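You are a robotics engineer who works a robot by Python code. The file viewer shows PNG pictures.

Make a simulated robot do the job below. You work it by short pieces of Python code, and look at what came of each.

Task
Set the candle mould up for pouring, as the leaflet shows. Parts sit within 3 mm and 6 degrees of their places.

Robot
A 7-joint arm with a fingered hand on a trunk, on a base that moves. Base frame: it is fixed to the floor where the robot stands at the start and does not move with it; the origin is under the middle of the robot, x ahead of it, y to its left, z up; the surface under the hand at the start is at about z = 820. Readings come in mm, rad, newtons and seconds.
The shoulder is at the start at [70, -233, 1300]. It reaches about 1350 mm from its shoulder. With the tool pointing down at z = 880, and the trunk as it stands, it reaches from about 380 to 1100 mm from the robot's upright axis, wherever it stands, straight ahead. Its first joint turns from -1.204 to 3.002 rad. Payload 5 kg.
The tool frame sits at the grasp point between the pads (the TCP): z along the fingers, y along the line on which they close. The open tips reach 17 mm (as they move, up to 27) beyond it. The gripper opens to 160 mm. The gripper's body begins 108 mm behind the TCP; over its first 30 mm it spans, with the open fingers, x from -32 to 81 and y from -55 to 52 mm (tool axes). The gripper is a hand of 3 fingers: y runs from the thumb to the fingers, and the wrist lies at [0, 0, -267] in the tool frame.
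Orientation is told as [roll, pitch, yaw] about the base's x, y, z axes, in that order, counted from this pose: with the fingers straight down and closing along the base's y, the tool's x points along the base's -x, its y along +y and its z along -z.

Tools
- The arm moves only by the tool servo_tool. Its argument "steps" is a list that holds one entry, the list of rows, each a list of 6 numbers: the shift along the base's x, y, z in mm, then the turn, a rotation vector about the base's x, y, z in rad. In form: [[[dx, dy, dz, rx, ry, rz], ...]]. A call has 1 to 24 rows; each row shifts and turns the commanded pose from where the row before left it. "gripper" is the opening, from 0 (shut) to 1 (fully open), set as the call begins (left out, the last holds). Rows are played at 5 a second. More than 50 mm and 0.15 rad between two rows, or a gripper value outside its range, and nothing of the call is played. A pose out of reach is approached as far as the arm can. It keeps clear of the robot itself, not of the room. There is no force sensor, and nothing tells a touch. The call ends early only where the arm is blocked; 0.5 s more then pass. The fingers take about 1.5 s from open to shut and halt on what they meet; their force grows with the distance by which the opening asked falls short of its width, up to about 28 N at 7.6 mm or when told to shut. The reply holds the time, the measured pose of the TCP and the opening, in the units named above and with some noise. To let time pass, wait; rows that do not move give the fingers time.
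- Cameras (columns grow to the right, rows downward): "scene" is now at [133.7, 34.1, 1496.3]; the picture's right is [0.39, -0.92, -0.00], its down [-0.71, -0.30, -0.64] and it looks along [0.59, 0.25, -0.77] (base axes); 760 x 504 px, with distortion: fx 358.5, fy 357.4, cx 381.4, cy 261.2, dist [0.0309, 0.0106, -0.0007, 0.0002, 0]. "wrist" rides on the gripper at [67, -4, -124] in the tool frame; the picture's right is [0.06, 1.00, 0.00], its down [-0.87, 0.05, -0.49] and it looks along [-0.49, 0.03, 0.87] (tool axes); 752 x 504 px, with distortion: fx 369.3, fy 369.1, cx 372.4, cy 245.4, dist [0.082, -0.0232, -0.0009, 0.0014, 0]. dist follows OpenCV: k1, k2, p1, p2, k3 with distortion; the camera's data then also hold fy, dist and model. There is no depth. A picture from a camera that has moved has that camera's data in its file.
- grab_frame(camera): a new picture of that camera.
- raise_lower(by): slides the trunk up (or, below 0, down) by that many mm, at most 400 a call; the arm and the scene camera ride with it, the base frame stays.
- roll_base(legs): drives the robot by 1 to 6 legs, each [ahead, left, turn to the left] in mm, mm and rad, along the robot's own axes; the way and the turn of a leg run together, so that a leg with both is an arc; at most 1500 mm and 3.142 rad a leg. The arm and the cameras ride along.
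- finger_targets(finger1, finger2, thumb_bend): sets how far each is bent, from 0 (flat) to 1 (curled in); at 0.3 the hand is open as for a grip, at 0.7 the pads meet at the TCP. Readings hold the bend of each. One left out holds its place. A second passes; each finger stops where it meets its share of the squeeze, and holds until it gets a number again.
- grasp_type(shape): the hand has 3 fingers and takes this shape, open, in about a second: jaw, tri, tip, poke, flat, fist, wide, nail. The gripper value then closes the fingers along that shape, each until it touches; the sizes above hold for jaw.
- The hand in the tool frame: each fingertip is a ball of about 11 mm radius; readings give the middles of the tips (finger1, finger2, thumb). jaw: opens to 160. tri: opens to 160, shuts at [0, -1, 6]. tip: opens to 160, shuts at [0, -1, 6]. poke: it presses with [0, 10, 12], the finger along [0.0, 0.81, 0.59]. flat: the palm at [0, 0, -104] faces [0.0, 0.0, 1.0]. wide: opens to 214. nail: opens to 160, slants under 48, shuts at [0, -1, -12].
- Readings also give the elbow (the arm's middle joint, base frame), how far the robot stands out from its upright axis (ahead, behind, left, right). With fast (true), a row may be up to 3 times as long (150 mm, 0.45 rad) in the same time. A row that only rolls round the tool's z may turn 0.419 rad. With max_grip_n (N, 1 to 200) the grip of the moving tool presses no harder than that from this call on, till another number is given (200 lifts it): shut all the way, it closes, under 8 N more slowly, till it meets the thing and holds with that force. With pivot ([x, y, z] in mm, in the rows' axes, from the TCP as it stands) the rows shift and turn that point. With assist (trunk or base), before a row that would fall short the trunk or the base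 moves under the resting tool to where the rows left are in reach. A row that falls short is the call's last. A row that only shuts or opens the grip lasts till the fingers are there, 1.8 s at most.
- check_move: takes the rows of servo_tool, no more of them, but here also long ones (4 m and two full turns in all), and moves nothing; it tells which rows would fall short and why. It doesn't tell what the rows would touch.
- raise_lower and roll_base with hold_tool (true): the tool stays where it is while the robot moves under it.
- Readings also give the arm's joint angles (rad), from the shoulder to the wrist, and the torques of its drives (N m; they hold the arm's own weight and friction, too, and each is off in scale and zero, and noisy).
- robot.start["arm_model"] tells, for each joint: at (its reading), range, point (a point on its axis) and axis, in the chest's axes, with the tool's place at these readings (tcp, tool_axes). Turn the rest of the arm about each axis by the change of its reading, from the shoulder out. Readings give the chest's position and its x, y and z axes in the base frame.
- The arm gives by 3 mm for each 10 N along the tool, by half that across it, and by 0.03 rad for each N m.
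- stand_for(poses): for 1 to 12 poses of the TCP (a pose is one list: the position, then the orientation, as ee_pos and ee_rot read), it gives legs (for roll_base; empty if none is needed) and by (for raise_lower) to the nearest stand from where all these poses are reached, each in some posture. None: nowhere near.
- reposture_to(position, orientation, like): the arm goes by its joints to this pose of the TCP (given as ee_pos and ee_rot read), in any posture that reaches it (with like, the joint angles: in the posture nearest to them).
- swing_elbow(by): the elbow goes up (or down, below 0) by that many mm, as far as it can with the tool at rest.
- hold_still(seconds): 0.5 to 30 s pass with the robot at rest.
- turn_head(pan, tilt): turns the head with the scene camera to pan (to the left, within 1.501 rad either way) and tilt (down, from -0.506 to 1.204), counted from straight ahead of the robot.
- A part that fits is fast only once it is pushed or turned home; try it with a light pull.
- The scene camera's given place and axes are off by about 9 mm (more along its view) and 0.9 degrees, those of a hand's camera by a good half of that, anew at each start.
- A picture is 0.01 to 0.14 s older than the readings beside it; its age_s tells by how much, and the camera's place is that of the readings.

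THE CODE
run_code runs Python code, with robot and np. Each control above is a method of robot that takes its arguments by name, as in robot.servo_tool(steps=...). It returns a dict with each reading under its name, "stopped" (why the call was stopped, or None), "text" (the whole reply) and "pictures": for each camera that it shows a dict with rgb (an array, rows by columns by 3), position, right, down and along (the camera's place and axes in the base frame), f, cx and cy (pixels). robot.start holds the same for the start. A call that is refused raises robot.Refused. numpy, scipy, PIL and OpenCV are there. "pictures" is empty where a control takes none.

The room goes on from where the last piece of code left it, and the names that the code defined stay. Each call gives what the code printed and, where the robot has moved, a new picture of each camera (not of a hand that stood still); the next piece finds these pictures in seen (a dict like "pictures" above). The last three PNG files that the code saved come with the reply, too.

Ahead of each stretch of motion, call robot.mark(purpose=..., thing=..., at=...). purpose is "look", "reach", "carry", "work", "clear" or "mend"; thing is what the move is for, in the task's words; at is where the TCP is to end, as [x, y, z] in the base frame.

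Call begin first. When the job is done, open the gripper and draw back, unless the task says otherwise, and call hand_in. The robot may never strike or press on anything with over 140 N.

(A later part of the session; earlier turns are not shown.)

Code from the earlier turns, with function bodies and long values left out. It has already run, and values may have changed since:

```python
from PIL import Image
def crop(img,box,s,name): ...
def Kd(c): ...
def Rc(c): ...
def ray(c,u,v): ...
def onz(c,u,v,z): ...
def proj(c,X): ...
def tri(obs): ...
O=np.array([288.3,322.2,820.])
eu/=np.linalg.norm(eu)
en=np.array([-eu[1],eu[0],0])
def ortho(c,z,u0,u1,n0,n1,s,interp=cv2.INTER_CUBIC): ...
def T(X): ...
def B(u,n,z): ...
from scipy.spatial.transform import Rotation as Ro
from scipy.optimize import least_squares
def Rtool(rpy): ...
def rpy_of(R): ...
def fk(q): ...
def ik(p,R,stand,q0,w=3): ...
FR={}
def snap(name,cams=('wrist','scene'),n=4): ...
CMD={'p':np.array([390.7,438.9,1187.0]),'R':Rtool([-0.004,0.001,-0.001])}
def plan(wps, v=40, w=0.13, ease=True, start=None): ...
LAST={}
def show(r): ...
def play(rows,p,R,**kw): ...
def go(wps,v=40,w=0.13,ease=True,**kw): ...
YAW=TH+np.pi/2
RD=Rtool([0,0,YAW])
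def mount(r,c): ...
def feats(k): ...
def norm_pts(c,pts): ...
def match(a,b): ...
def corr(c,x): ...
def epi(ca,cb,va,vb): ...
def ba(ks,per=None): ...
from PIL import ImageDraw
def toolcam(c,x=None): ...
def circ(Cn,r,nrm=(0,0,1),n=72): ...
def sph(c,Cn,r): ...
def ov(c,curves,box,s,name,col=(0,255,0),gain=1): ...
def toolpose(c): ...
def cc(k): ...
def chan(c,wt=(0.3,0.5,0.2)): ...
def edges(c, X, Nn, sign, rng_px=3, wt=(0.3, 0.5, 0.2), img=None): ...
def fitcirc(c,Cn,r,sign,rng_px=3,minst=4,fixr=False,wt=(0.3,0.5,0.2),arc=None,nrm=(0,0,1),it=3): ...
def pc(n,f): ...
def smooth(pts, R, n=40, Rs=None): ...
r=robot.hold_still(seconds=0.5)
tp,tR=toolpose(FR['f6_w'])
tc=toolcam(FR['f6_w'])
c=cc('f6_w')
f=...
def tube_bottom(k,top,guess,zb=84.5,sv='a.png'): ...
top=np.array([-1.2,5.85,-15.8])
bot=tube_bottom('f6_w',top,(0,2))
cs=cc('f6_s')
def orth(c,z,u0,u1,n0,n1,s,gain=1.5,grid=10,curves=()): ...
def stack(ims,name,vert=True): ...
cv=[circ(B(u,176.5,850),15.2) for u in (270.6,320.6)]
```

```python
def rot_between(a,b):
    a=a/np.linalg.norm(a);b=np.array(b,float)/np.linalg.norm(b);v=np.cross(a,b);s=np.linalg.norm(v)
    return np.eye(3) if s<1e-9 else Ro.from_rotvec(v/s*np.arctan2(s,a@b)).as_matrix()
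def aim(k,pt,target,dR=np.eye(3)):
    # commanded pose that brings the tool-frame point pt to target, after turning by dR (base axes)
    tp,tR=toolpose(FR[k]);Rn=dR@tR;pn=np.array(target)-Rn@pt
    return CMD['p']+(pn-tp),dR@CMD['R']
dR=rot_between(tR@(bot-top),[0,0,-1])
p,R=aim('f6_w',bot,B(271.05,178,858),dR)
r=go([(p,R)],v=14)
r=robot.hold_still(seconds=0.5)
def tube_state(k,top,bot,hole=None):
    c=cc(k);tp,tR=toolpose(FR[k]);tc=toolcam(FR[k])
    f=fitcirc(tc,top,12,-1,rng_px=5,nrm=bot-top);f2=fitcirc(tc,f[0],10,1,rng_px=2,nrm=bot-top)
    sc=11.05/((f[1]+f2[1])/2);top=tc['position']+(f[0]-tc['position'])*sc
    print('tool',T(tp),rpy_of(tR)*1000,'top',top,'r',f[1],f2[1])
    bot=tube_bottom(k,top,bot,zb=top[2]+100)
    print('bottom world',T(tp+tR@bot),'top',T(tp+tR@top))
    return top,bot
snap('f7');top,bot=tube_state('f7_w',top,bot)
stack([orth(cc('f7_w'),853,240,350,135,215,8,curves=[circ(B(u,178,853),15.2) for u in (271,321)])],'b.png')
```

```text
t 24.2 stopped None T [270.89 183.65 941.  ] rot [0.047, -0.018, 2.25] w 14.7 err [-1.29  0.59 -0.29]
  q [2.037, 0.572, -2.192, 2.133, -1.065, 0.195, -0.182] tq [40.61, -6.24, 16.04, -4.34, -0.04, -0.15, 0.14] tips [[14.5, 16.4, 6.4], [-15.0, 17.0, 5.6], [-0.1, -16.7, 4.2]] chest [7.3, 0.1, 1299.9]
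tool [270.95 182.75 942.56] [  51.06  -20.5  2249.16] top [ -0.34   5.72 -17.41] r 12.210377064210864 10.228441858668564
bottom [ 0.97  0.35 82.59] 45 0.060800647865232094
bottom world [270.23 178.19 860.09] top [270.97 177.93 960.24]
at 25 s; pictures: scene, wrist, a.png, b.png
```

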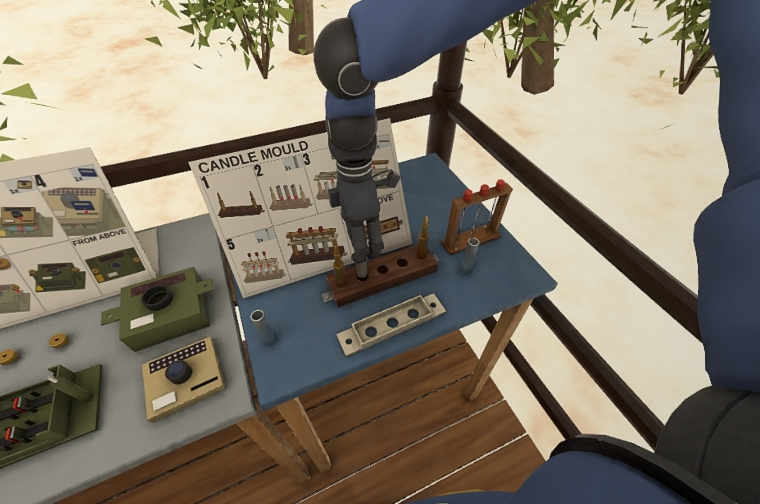

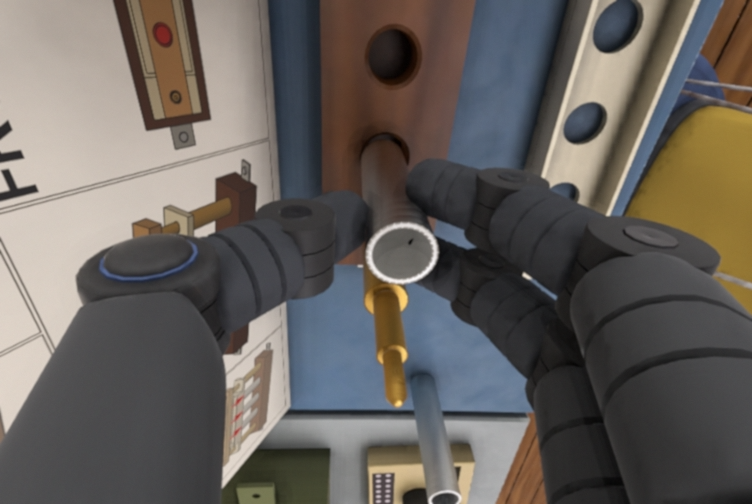

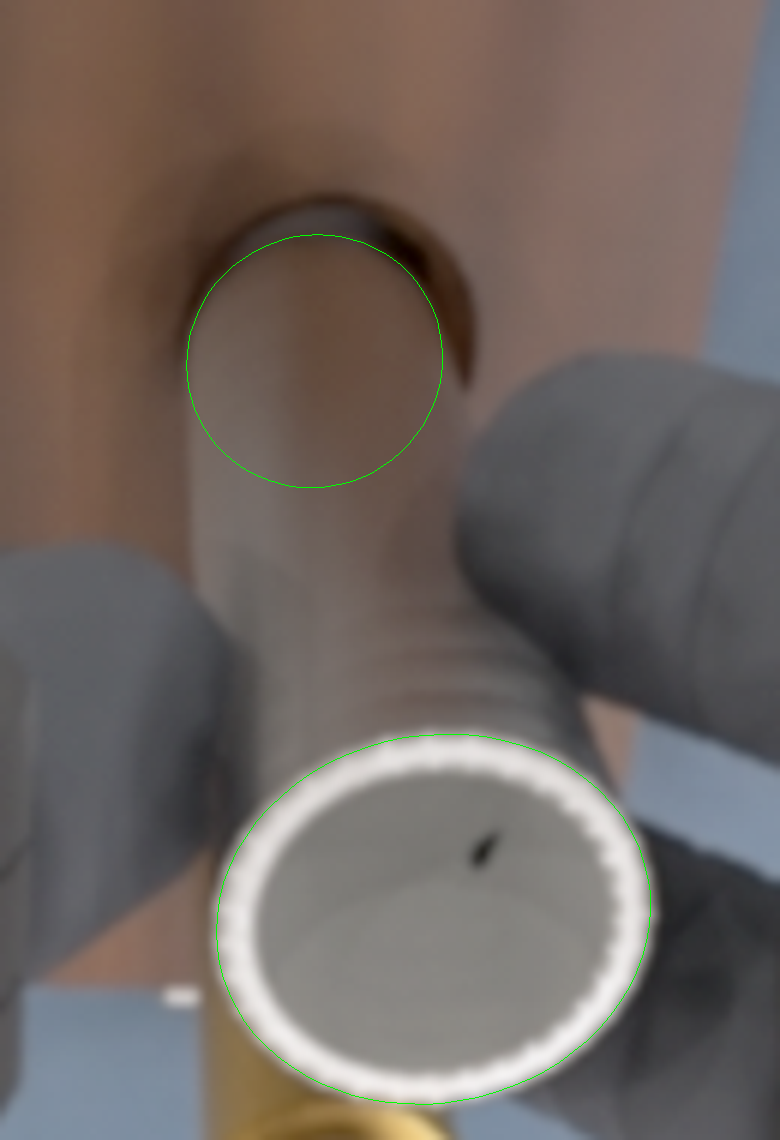

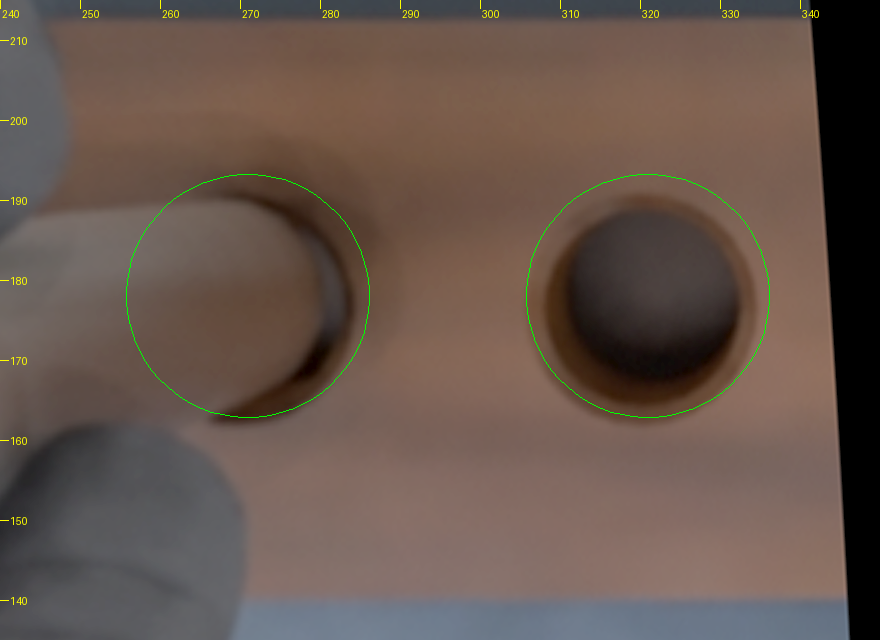

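```python
p1=CMD['p']+0.7*eu-1.4*en+[0,0,-2]
r=go([(p1,CMD['R']),(p1+[0,0,-26],CMD['R'])],v=5)
snap('f8')
def rim_state(k,top,nrm=(0,0,1)):
    tp,tR=toolpose(FR[k]);tc=toolcam(FR[k])
    f=fitcirc(tc,top,12,-1,rng_px=7,nrm=nrm);f2=fitcirc(tc,f[0],10,1,rng_px=2,nrm=nrm)
    sc=11.05/((f[1]+f2[1])/2);t=tc['position']+(f[0]-tc['position'])*sc
    print('tool',T(tp),rpy_of(tR)*1000,'top',t,'world',T(tp+tR@t),f[2:])
    return t
rim_state('f8_w',top,bot-top)
crop(FR['f8_w']['rgb'],(280,0,500,300),4,'a.png')
```

```text
t 26.3 stopped None T [271.77 180.12 912.  ] rot [0.047, -0.018, 2.25] w 14.7 err [-2.84 -0.88 -1.29]
  q [1.998, 0.565, -2.217, 2.124, -1.038, 0.15, -0.185] tq [40.62, -4.91, 17.14, -2.93, -0.13, -0.15, -0.1] tips [[14.5, 16.4, 6.4], [-15.0, 17.0, 5.6], [-0.1, -16.7, 4.2]] chest [7.0, 0.1, 1300.4]
tool [271.37 181.01 912.97] [  49.84  -19.41 2251.26] top [  0.24   5.52 -18.03] world [271.97 176.39 931.25] (73, 0.04497262343131503)
at 26 s; pictures: scene, wrist, a.png
```

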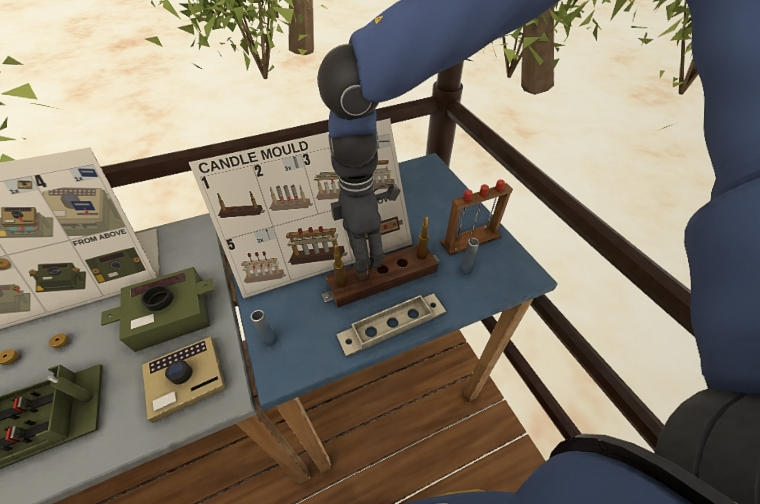

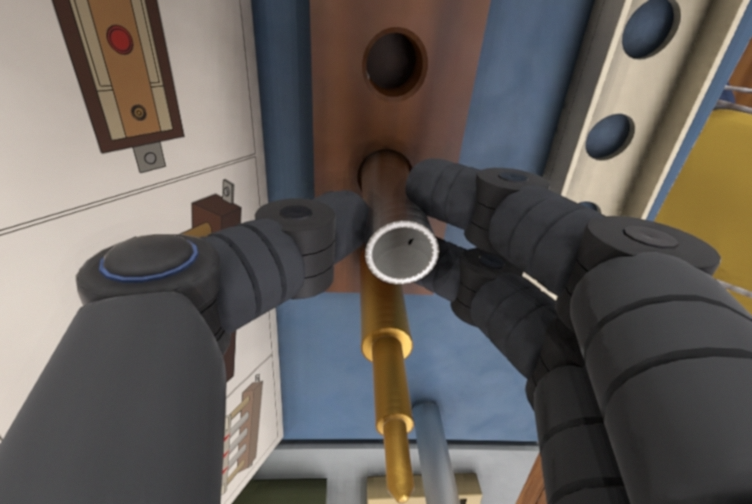

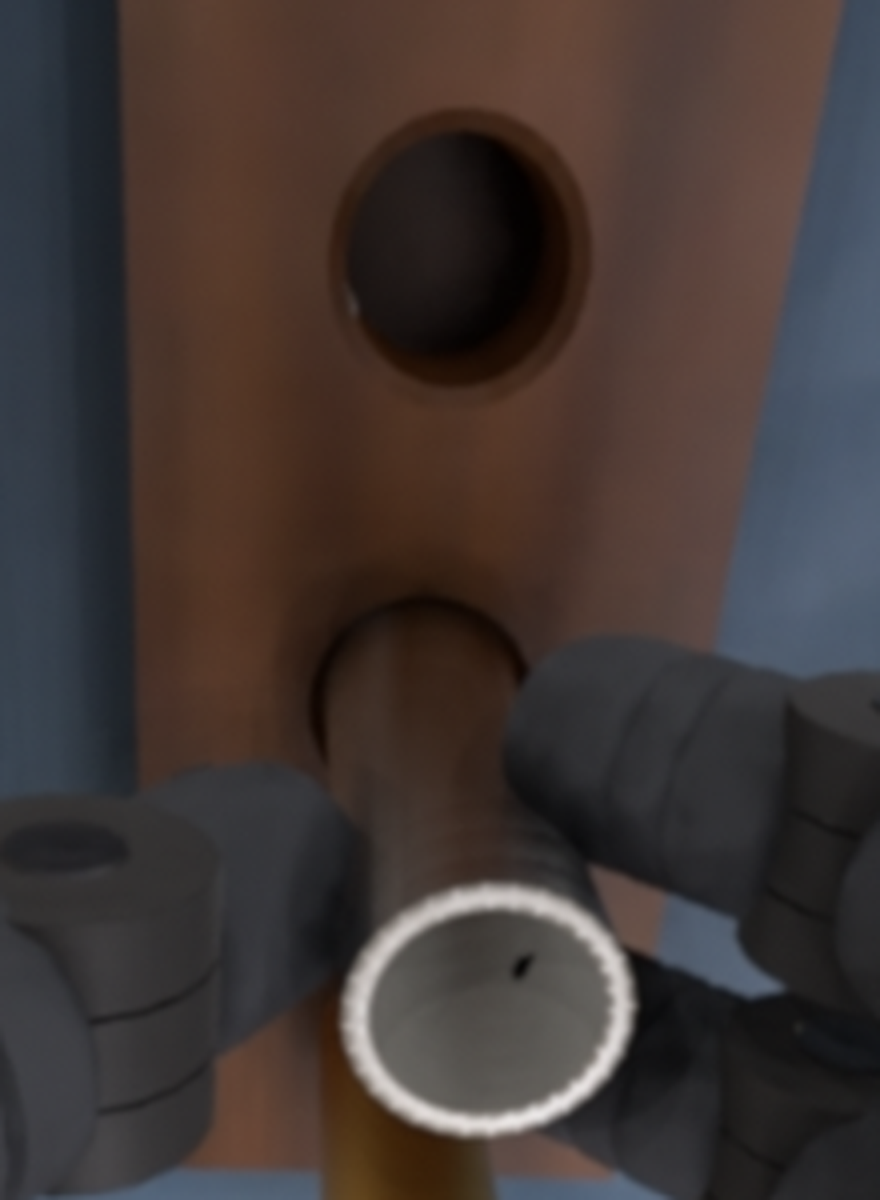

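```python
r=go([(CMD['p']+[0,0,-7],CMD['R'])],v=3)
snap('f9')
rim_state('f9_w',top,bot-top)
```

```text
t 27.6 stopped None T [273.11 183.53 909.9 ] rot [0.045, -0.019, 2.25] w 14.9 err [0.66 0.22 3.61]
  q [1.993, 0.564, -2.217, 2.119, -1.037, 0.147, -0.19] tq [37.58, -4.45, 12.87, -4.06, -0.38, -0.27, -0.09] tips [[14.5, 16.4, 6.4], [-15.0, 17.0, 5.6], [-0.1, -16.7, 4.2]] chest [5.5, -0.6, 1300.0]
tool [271.07 181.48 910.95] [  49.89  -21.98 2251.51] top [ -0.28   5.74 -19.03] world [271.23 176.7  930.24] (73, 0.06713624743413504)
at 28 s; pictures: scene, wrist
```

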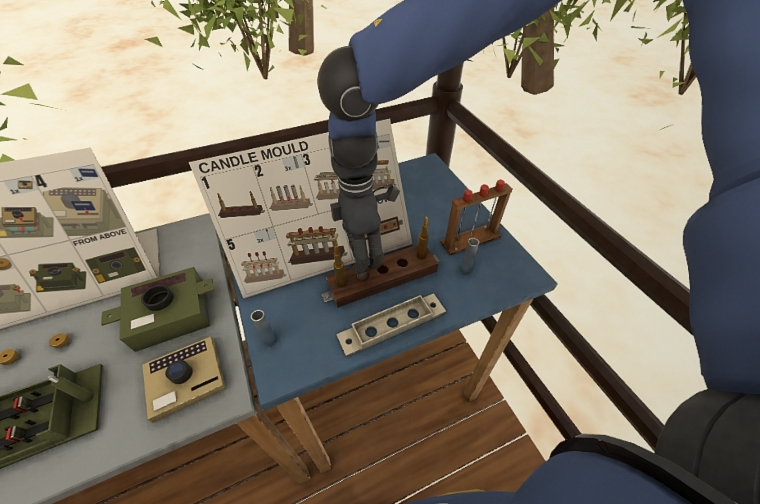

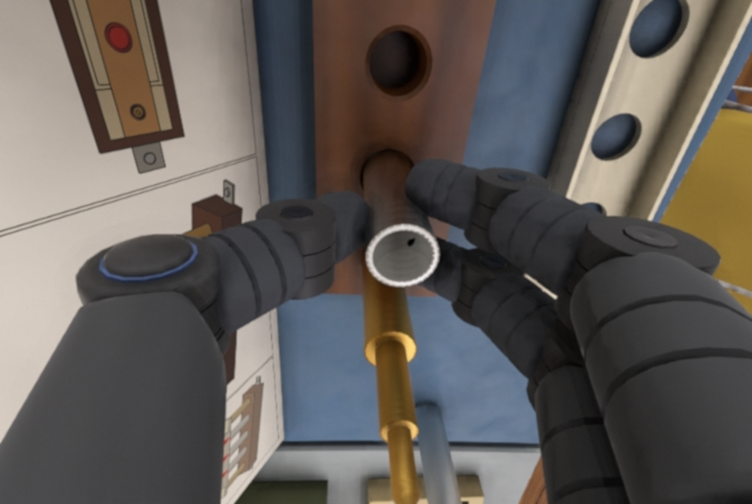

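```python
def grip(g,**kw):
    r=robot.servo_tool(steps=[[[0,0,0,0,0,0]]],gripper=g,**kw);LAST['r']=r;show(r);return r
robot.mark(purpose="clear",thing="mould tube",at=B(271,181,975).tolist())
grip(0.30)
robot.mark(purpose="reach",thing="mould tube",at=B(42.5,124,907).tolist())
r=go(smooth([(272,182,975),(272,172,1015),(60,124,1015),(42.5,124,960)],RD),v=38,gripper=0.32)
snap('g1')
c=cc('g1_w');tp,tR=toolpose(FR['g1_w']);print('tool',T(tp),rpy_of(tR)*1000)
f=fitcirc(c,B(42.4,118.5,922),12,-1,rng_px=6);pc('rim',f);pc('in',fitcirc(c,f[0],10,1,rng_px=2));print('in tool',tR.T@(f[0]-tp))
```

```text
t 29.1 stopped None T [271.9  182.19 905.7 ] rot [0.045, -0.018, 2.25] w 47.1 err [-1.14  0.32 -0.59]
  q [1.99, 0.564, -2.218, 2.122, -1.035, 0.141, -0.188] tq [39.79, -5.33, 17.3, -3.03, -0.17, -0.22, -0.03] tips [[15.2, 34.3, 6.6], [-15.2, 33.1, 5.7], [-0.2, -36.1, 4.8]] chest [7.4, -0.1, 1300.6]
t 31.7 stopped None T [ 40.78 122.42 960.3 ] rot [0.006, 0.0, 2.247] w 50.4 err [-2.31  0.35  0.3 ]
  q [2.009, 0.18, -2.0, 2.15, -1.056, 0.185, 0.269] tq [38.9, 2.89, 15.29, -5.84, -0.1, -0.23, 0.05] tips [[14.5, 35.3, 7.1], [-14.7, 35.9, 7.3], [-0.5, -37.5, 4.4]] chest [5.6, 0.8, 1299.4]
tool [ 40.55 122.04 961.75] [   9.22   -1.54 2249.03]
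rim [ 41.31 117.11 922.  ] r 11.96 n 73 res 0.09
in [ 41.29 117.   922.  ] r 9.91 n 73 res 0.05
in tool [ 0.82  4.56 39.79]
at 32 s; pictures: scene, wrist
```

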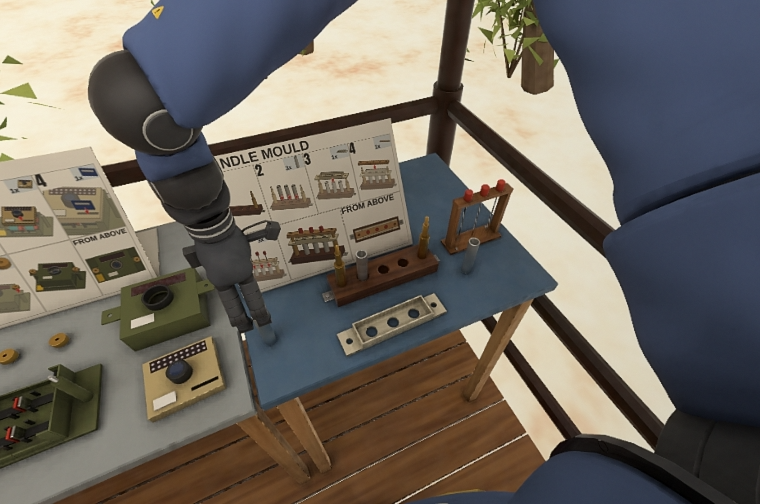

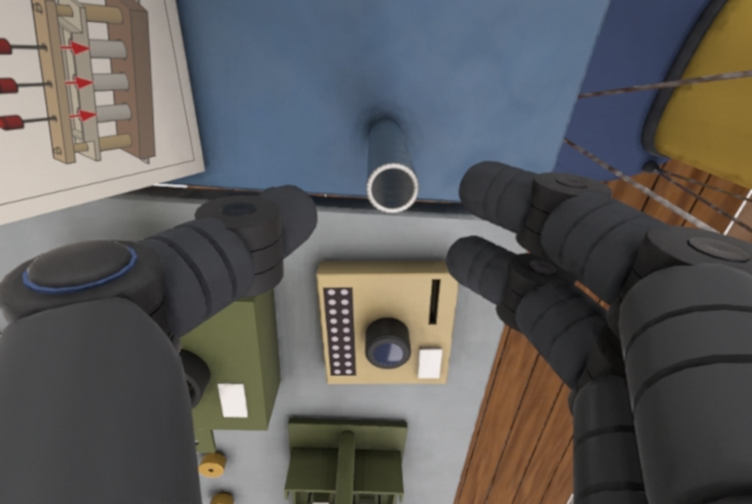

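```python
r=go([(B(41.8,123.7,906),RD)],v=22)
snap('g2',cams=('wrist',),n=2)
t=rim_state('g2_w',np.array([0,4.8,-15.]))
if abs(t[0]-0.3)<2.5 and abs(t[1]-4.8)<2.5:
    grip(0.0,max_grip_n=14)
    snap('g3',cams=('wrist',),n=2);top=rim_state('g3_w',t)
```

```text
t 32.9 stopped None T [ 41.27 120.49 906.7 ] rot [0.006, -0.001, 2.247] w 50.4 err [-2.83 -1.61  0.7 ]
  q [1.936, 0.155, -2.054, 2.131, -1.03, 0.096, 0.258] tq [41.75, 2.9, 16.2, -3.7, -0.27, -0.19, 0.02] tips [[14.5, 35.3, 7.1], [-14.7, 35.9, 7.3], [-0.5, -37.5, 4.4]] chest [5.4, 1.2, 1299.3]
tool [ 40.92 121.02 906.35] [   6.5    -0.36 2249.47] top [  0.61   3.98 -15.01] world [ 41.54 117.14 921.39] (73, 0.07960382066324279)
t 35.0 stopped None T [ 41.01 120.96 906.3 ] rot [0.005, -0.003, 2.248] w 12.5 err [-2.63 -1.11  0.3 ]
  q [1.934, 0.155, -2.054, 2.129, -1.03, 0.096, 0.257] tq [40.89, 2.17, 15.75, -2.71, -0.13, -0.25, -0.22] tips [[15.2, 16.2, 6.6], [-14.6, 14.2, 5.9], [-0.1, -19.5, 4.3]] chest [5.3, 1.2, 1299.3]
tool [ 40.88 121.35 905.5 ] [   8.83   -2.41 2249.18] top [  1.44   3.8  -17.2 ] world [ 42.36 117.69 922.73] (73, 0.07344060652904894)
at 35 s; pictures: scene, wrist
```

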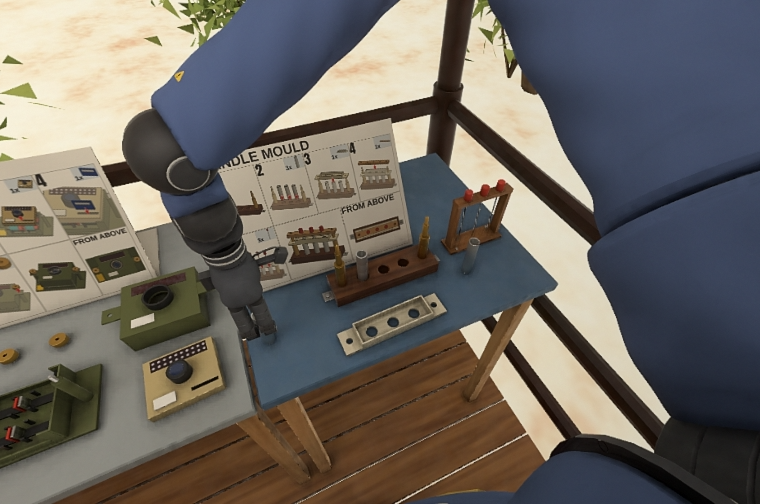

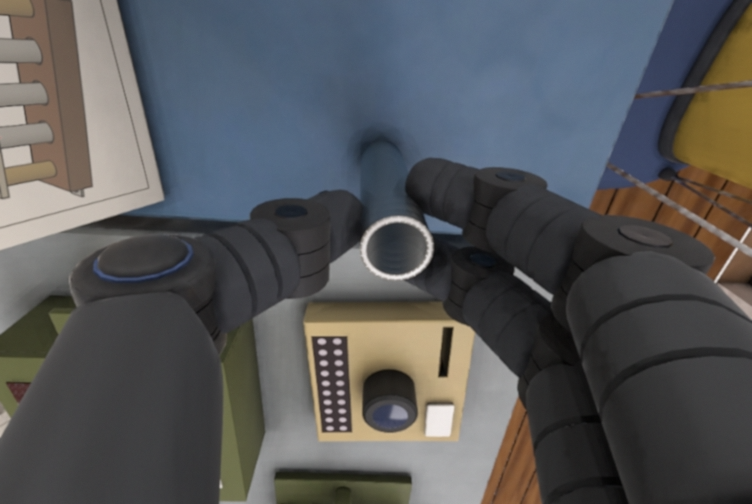

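```python
robot.mark(purpose="carry",thing="mould tube",at=B(321,182,911).tolist())
r=go(smooth([(42,122,965),(220,85,970),(321,100,970),(321,182,965)],RD),v=35)
r=robot.hold_still(seconds=0.5)
snap('g4');top,bot=tube_state('g4_w',top,np.array([1.,2,83]))
stack([orth(cc('g4_w'),853,290,400,135,215,8,curves=[circ(B(u,177.5,853),15.2) for u in (321,371)])],'b.png')
```

```text
t 38.0 stopped None T [321.43 180.53 961.2 ] rot [0.004, -0.005, 2.248] w 11.8 err [-0.87 -1.26 -3.8 ]
  q [2.096, 0.66, -2.218, 2.175, -1.094, 0.169, -0.234] tq [36.46, -8.25, 17.13, -4.82, -0.1, -0.28, 0.03] tips [[15.2, 16.2, 6.6], [-15.1, 13.6, 5.9], [-0.1, -19.5, 4.3]] chest [7.4, -1.4, 1298.4]
tool [320.63 179.44 961.97] [   6.25   -3.62 2249.74] top [  1.64   3.42 -17.77] r 12.0917177859427 10.12715357319847
bottom [ 0.69  0.09 82.23] 52 0.053233024245448846
bottom world [321.03 178.84 879.74] top [322.34 176.14 979.75]
at 39 s; pictures: scene, wrist, a.png, b.png
```

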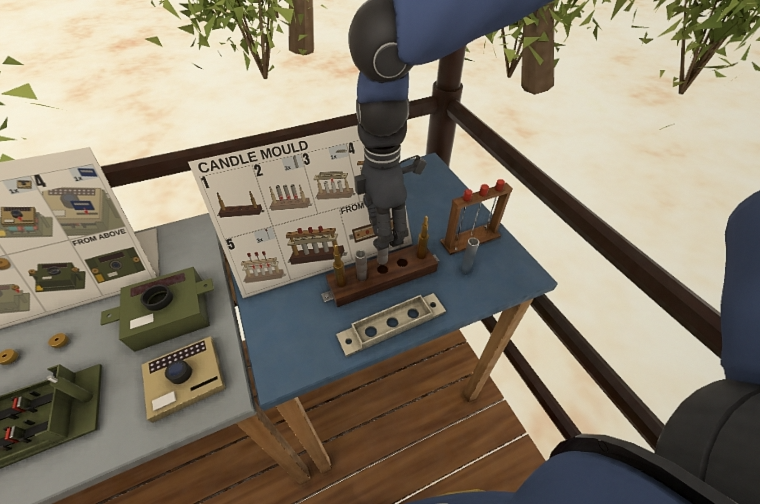

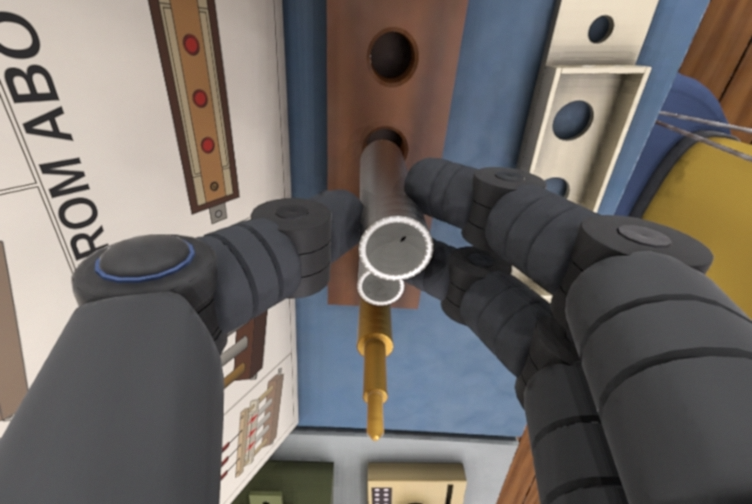

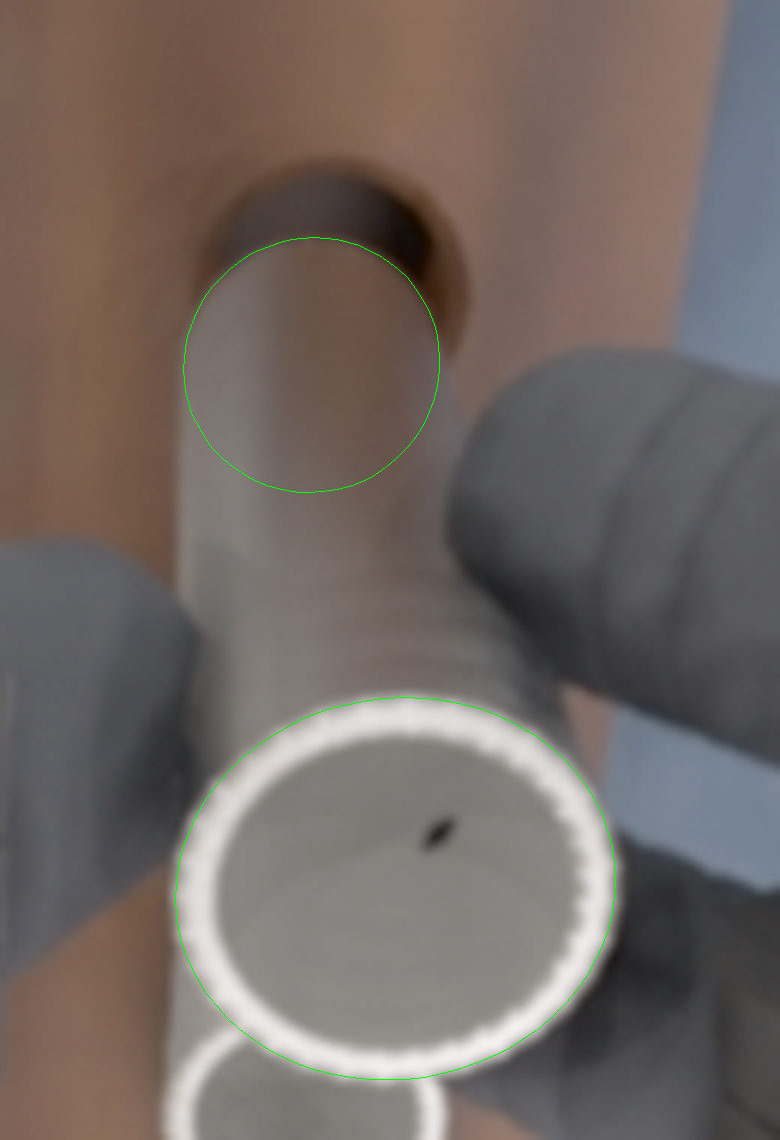

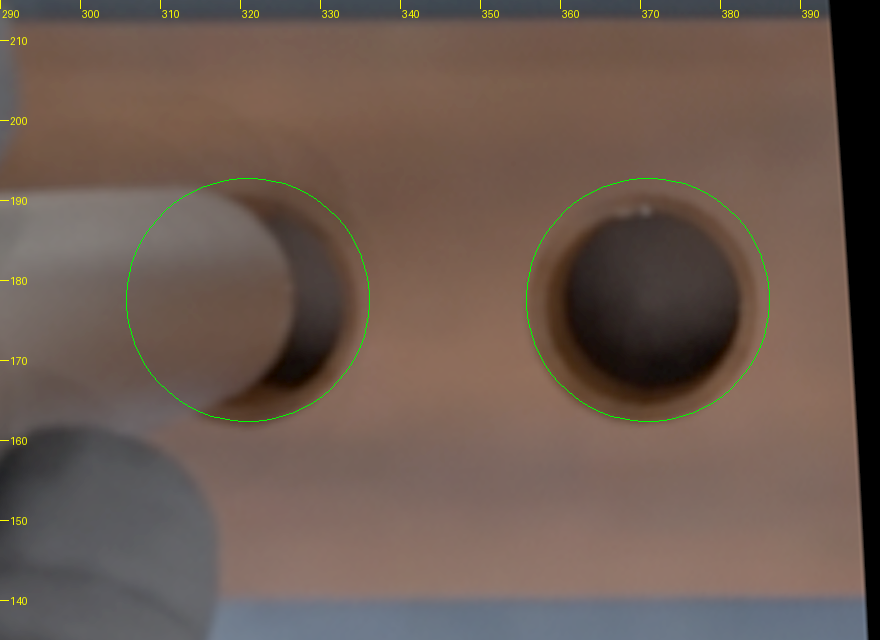

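```python
tp,tR=toolpose(FR['g4_w'])
dR=rot_between(tR@(bot-top),[0,0,-1])
p,R=aim('g4_w',bot,B(321.3,176.8,859),dR)
r=go([(p,R)],v=10)
snap('g5');top,bot=tube_state('g5_w',top,bot)
stack([orth(cc('g5_w'),853,290,400,135,215,8,curves=[circ(B(u,176.8,853),15.2) for u in (321.3,371.3)])],'b.png')
```

```text
t 39.7 stopped None T [319.76 181.49 943.7 ] rot [0.026, 0.012, 2.247] w 11.8 err [-0.8  -0.09 -0.5 ]
  q [2.026, 0.658, -2.173, 2.15, -1.141, 0.152, -0.244] tq [38.44, -6.31, 16.57, -4.53, -0.26, -0.17, -0.06] tips [[15.2, 16.2, 6.6], [-15.1, 13.6, 5.9], [-0.1, -19.5, 4.3]] chest [7.2, -0.8, 1300.5]
tool [319.57 181.23 944.45] [  28.85   12.31 2250.6 ] top [  1.67   3.42 -17.85] r 12.054239976926667 10.063722521818612
bottom [ 0.68  0.02 82.15] 46 0.056139522096836814
bottom world [321.26 178.84 862.36] top [321.02 178.33 962.42]
at 40 s; pictures: scene, wrist, a.png, b.png
```

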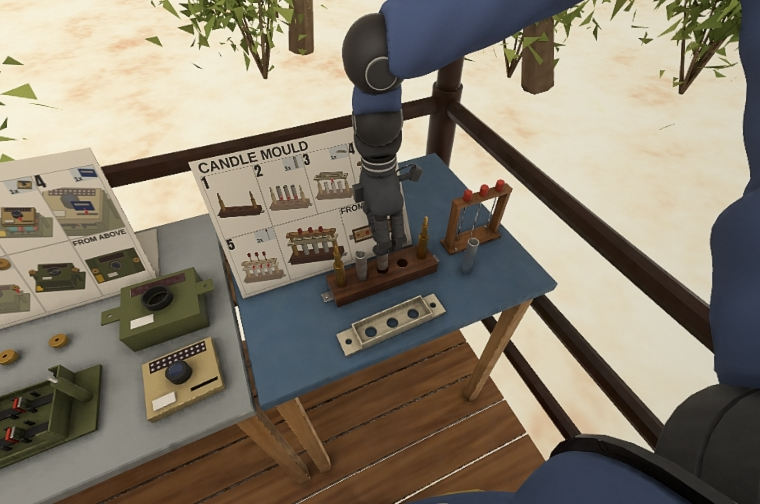

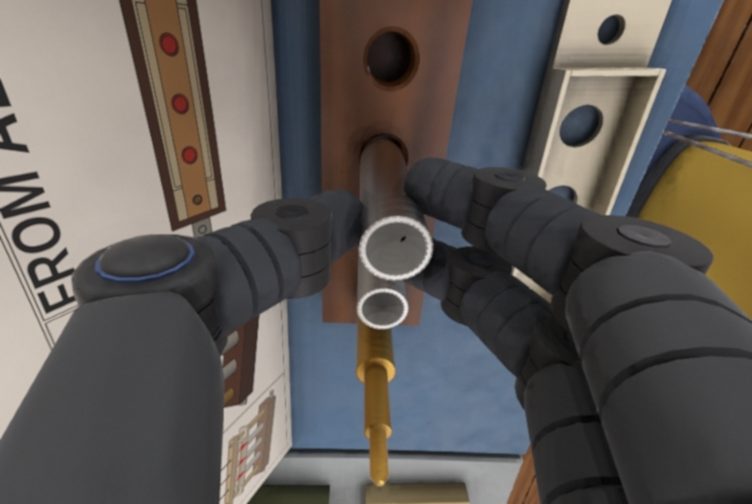

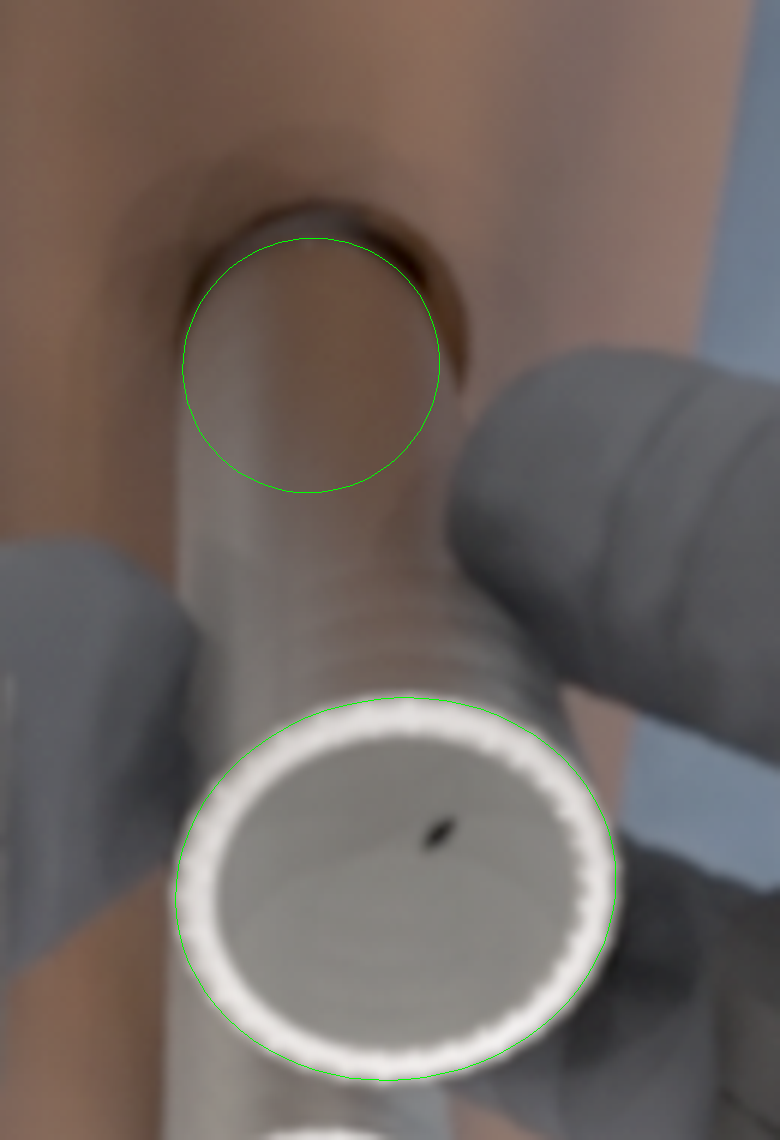

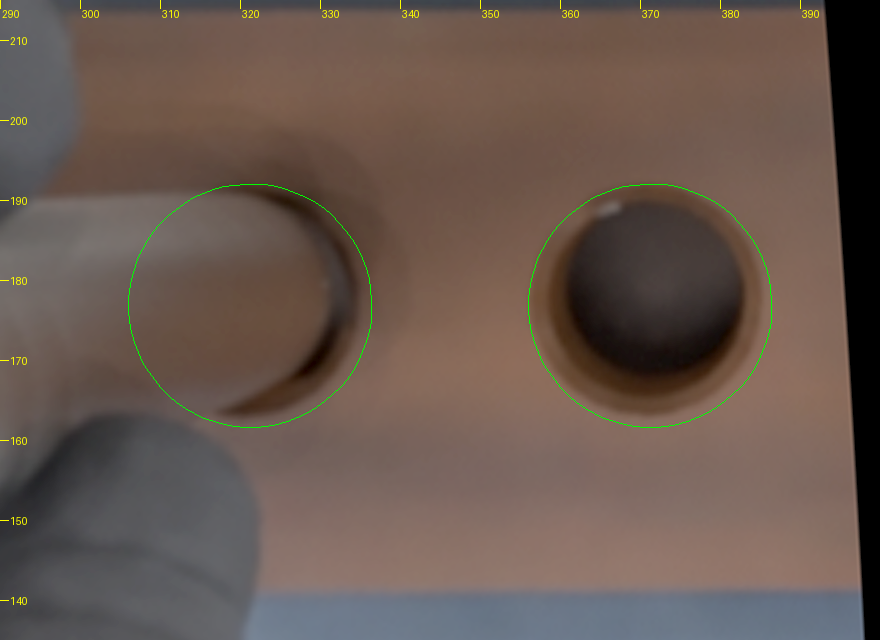

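```python
p1=CMD['p']-0.9*en+[0,0,-4]
r=go([(p1,CMD['R']),(p1+[0,0,-32],CMD['R'])],v=5)
snap('g6',n=2);rim_state('g6_w',top,bot-top)
```

```text
t 41.7 stopped None T [319.17 180.43 909.  ] rot [0.026, 0.01, 2.247] w 11.7 err [-1.3   0.27  0.8 ]
  q [1.97, 0.653, -2.185, 2.136, -1.122, 0.099, -0.253] tq [36.15, -7.4, 14.61, -3.31, -0.3, -0.44, -0.19] tips [[15.2, 16.2, 6.6], [-15.1, 13.6, 5.9], [-0.1, -19.5, 4.3]] chest [6.2, -1.0, 1299.8]
tool [319.   179.48 909.75] [  28.87   10.85 2248.51] top [  1.72   3.39 -18.68] world [320.52 176.62 928.54] (73, 0.06581265418267535)
at 42 s; pictures: scene, wrist
```

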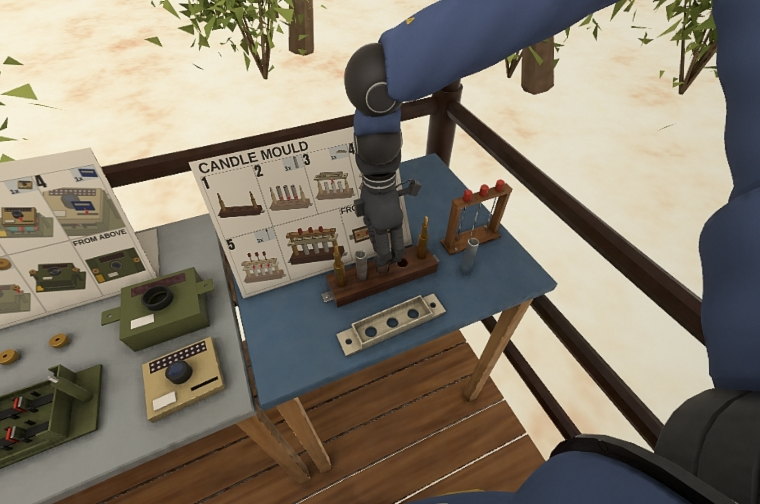

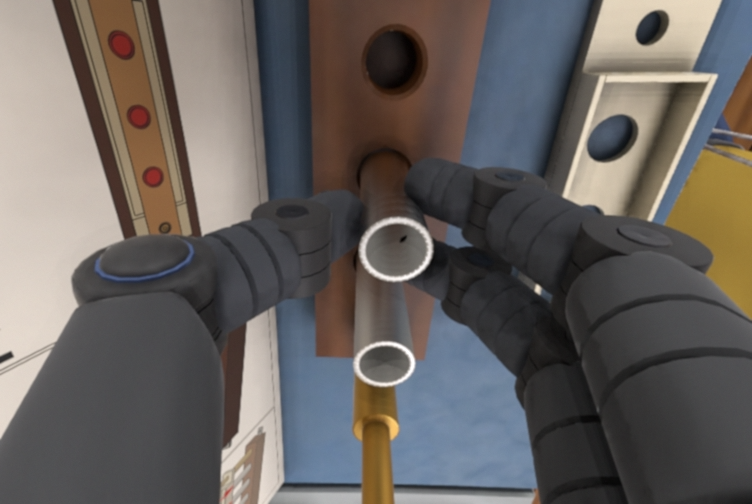

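```python
tc=toolcam(FR['g2_w'])
def onx(tc,u,v,x):
    o,d=ray(tc,u,v);return o+d*(x-o[0])/d[0]
print('open 50: thumb j',onx(tc,238,209,13),onx(tc,82,265,17),'edge',onx(tc,2,290,15),'finger j',onx(tc,571,183,27),onx(tc,720,248,29))
cs=cc('g6_s')
crop(FR['g6_s']['rgb'],(420,165,530,285),9,'a.png')
stack([orth(cs,820,470,700,80,260,5,grid=20)],'b.png')
```

```text
open 50: thumb j [ 13.   -45.8  -19.07] [ 17.   -62.89 -58.67] edge [ 15.   -72.93 -65.16] finger j [ 27.    52.43 -16.67] [ 29.    61.31 -57.24]
at 42 s; pictures: a.png, b.png
```

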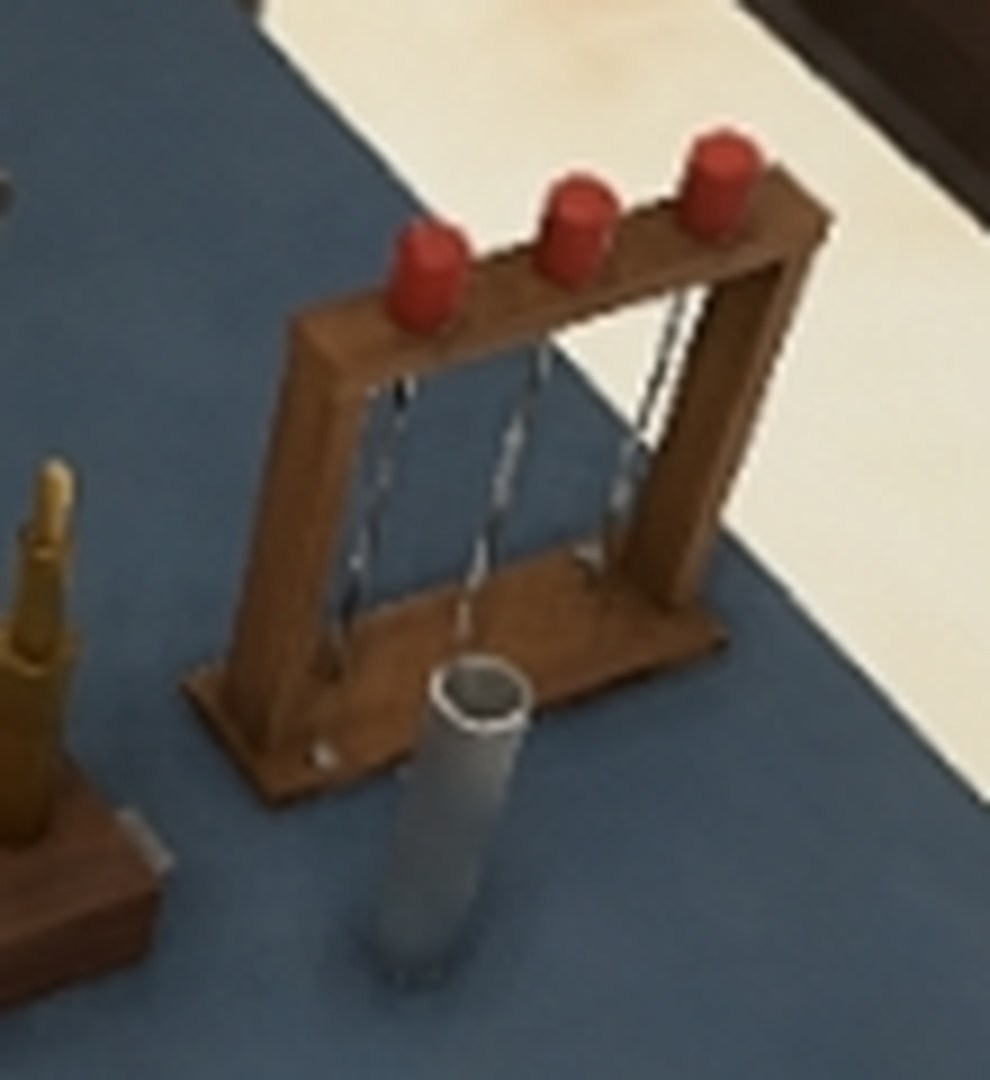

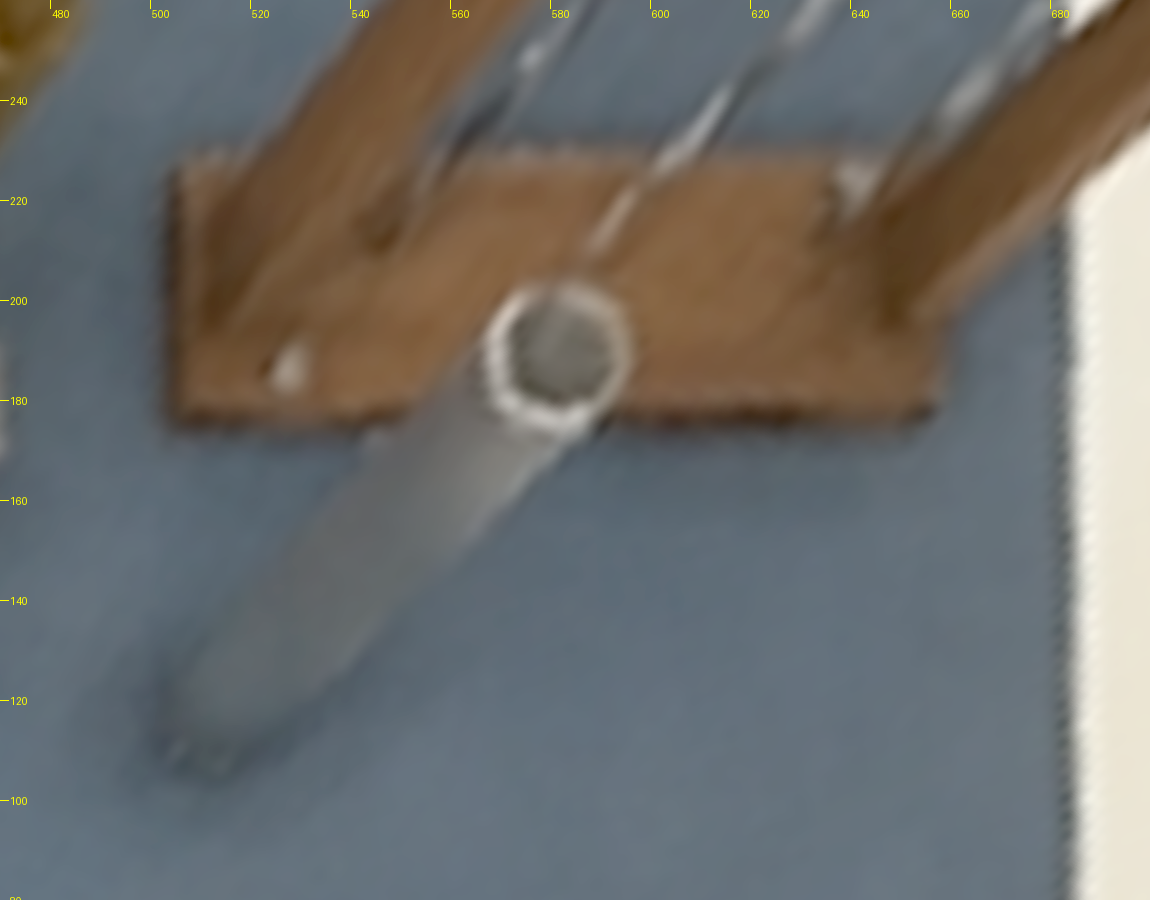

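```python
robot.mark(purpose="clear",thing="mould tube",at=B(320,180,975).tolist())
grip(0.30)
R3=Rtool([0,0,YAW-1.15])
X3=B(514,117,922);p3=X3-R3@np.array([0.5,4.5,0]);t3=T(p3);print(t3)
robot.mark(purpose="reach",thing="mould tube",at=[p3[0],p3[1],906])
wps=smooth([(320,181,975),(322,175,1015),(t3[0]-5,t3[1],1018),(t3[0],t3[1],965)],R3)
# hold the heading till the fingers are above the tubes, finish it before sinking beside the rack
def retime(wps,R,s0,s1):
    Pp=np.array([CMD['p']]+[p for p,_ in wps]);s=np.r_[0,np.cumsum(np.linalg.norm(np.diff(Pp,axis=0),axis=1))];s/=s[-1]
    rv=Ro.from_matrix(R@CMD['R'].T).as_rotvec();f=np.clip((s-s0)/(s1-s0),0,1)
    return [(Pp[i],Ro.from_rotvec(rv*f[i]).as_matrix()@CMD['R']) for i in range(1,len(Pp))]
r=go(retime(wps,R3,0.15,0.88),v=36,gripper=0.32)
snap('h1')
c=cc('h1_w');tp,tR=toolpose(FR['h1_w']);print('tool',T(tp),rpy_of(tR)*1000)
f=fitcirc(c,X3,12,-1,rng_px=10);pc('rim',f);pc('in',fitcirc(c,f[0],10,1,rng_px=2));print('in tool',tR.T@(f[0]-tp))
```

```text
t 43.1 stopped None T [320.4  180.21 907.7 ] rot [0.026, 0.012, 2.247] w 47.6 err [-0.7  -0.83 -0.5 ]
  q [1.969, 0.653, -2.187, 2.136, -1.121, 0.096, -0.253] tq [38.62, -6.7, 17.37, -2.27, -0.22, 0.02, -0.11] tips [[15.3, 34.9, 7.4], [-14.2, 34.3, 5.4], [-0.1, -35.9, 5.3]] chest [6.5, -1.3, 1300.2]
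[517.9  119.29 922.  ]
t 46.3 stopped None T [517.75 118.45 966.2 ] rot [0.004, 0.002, 1.095] w 51.5 err [-0.75 -0.42  1.2 ]
  q [2.149, 1.093, -2.236, 2.217, -1.309, 0.119, 0.55] tq [28.65, -16.86, 16.36, -2.84, -0.25, -0.37, -0.24] tips [[15.2, 35.8, 5.7], [-14.5, 35.7, 6.1], [-0.3, -38.2, 4.8]] chest [7.0, -3.1, 1298.4]
tool [516.26 117.73 965.49] [   4.78    1.91 1096.63]
rim [508.06 117.17 922.  ] r 12.15 n 73 res 0.01
in [508.04 117.13 922.  ] r 9.74 n 73 res 0.00
in tool [-2.9   7.51 43.52]
at 46 s; pictures: scene, wrist
```

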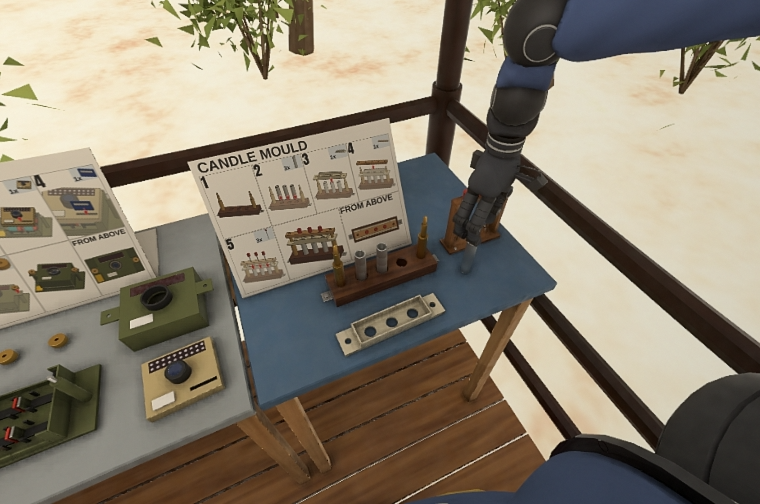

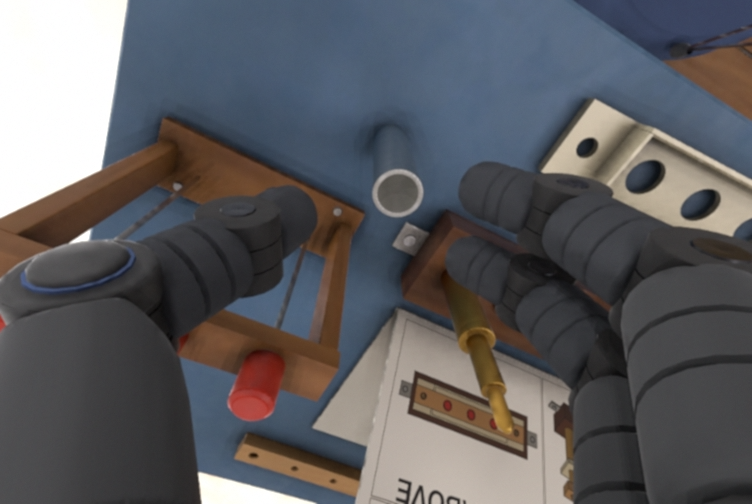

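```python
p,R=aim('h1_w',np.array([0.5,4.3,-16]),B(508.05,117.15,922))
r=go([(p+[0,0,35],R),(p,R)],v=22)
snap('h2',cams=('wrist',),n=2)
t=rim_state('h2_w',np.array([0.5,4.3,-16.]))
if abs(t[0]-0.6)<2 and abs(t[1]-4.3)<2:
    grip(0.0,max_grip_n=14)
    snap('h3',cams=('wrist',),n=2);top=rim_state('h3_w',t)
```

```text
t 47.6 stopped None T [513.7  119.79 904.6 ] rot [0.002, 0.003, 1.095] w 51.5 err [-0.62 -0.93 -0.89]
  q [2.058, 1.068, -2.279, 2.196, -1.222, 0.026, 0.546] tq [31.07, -14.37, 16.79, -2.49, -0.06, -0.03, -0.2] tips [[15.2, 35.8, 5.7], [-14.5, 35.7, 6.1], [-0.3, -38.2, 4.8]] chest [7.6, -3.9, 1299.1]
tool [512.84 118.21 905.1 ] [   2.97    3.19 1096.63] top [ -0.5    4.85 -17.05] world [508.23 116.77 922.16] (73, 0.03273693693576263)
t 49.5 stopped None T [513.5 119.7 904.8] rot [0.004, 0.002, 1.095] w 13.4 err [-0.82 -0.83 -0.69]
  q [2.059, 1.07, -2.279, 2.196, -1.222, 0.026, 0.546] tq [28.87, -14.56, 17.08, -2.05, -0.08, -0.22, 0.04] tips [[14.7, 18.1, 7.7], [-14.9, 18.4, 6.3], [-0.1, -18.3, 5.8]] chest [7.5, -3.8, 1299.1]
tool [512.75 118.16 905.17] [   3.35    2.18 1096.85] top [ -0.     4.38 -17.15] world [508.78 116.44 922.34] (73, 0.03423151927664847)
at 49 s; pictures: scene, wrist
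```

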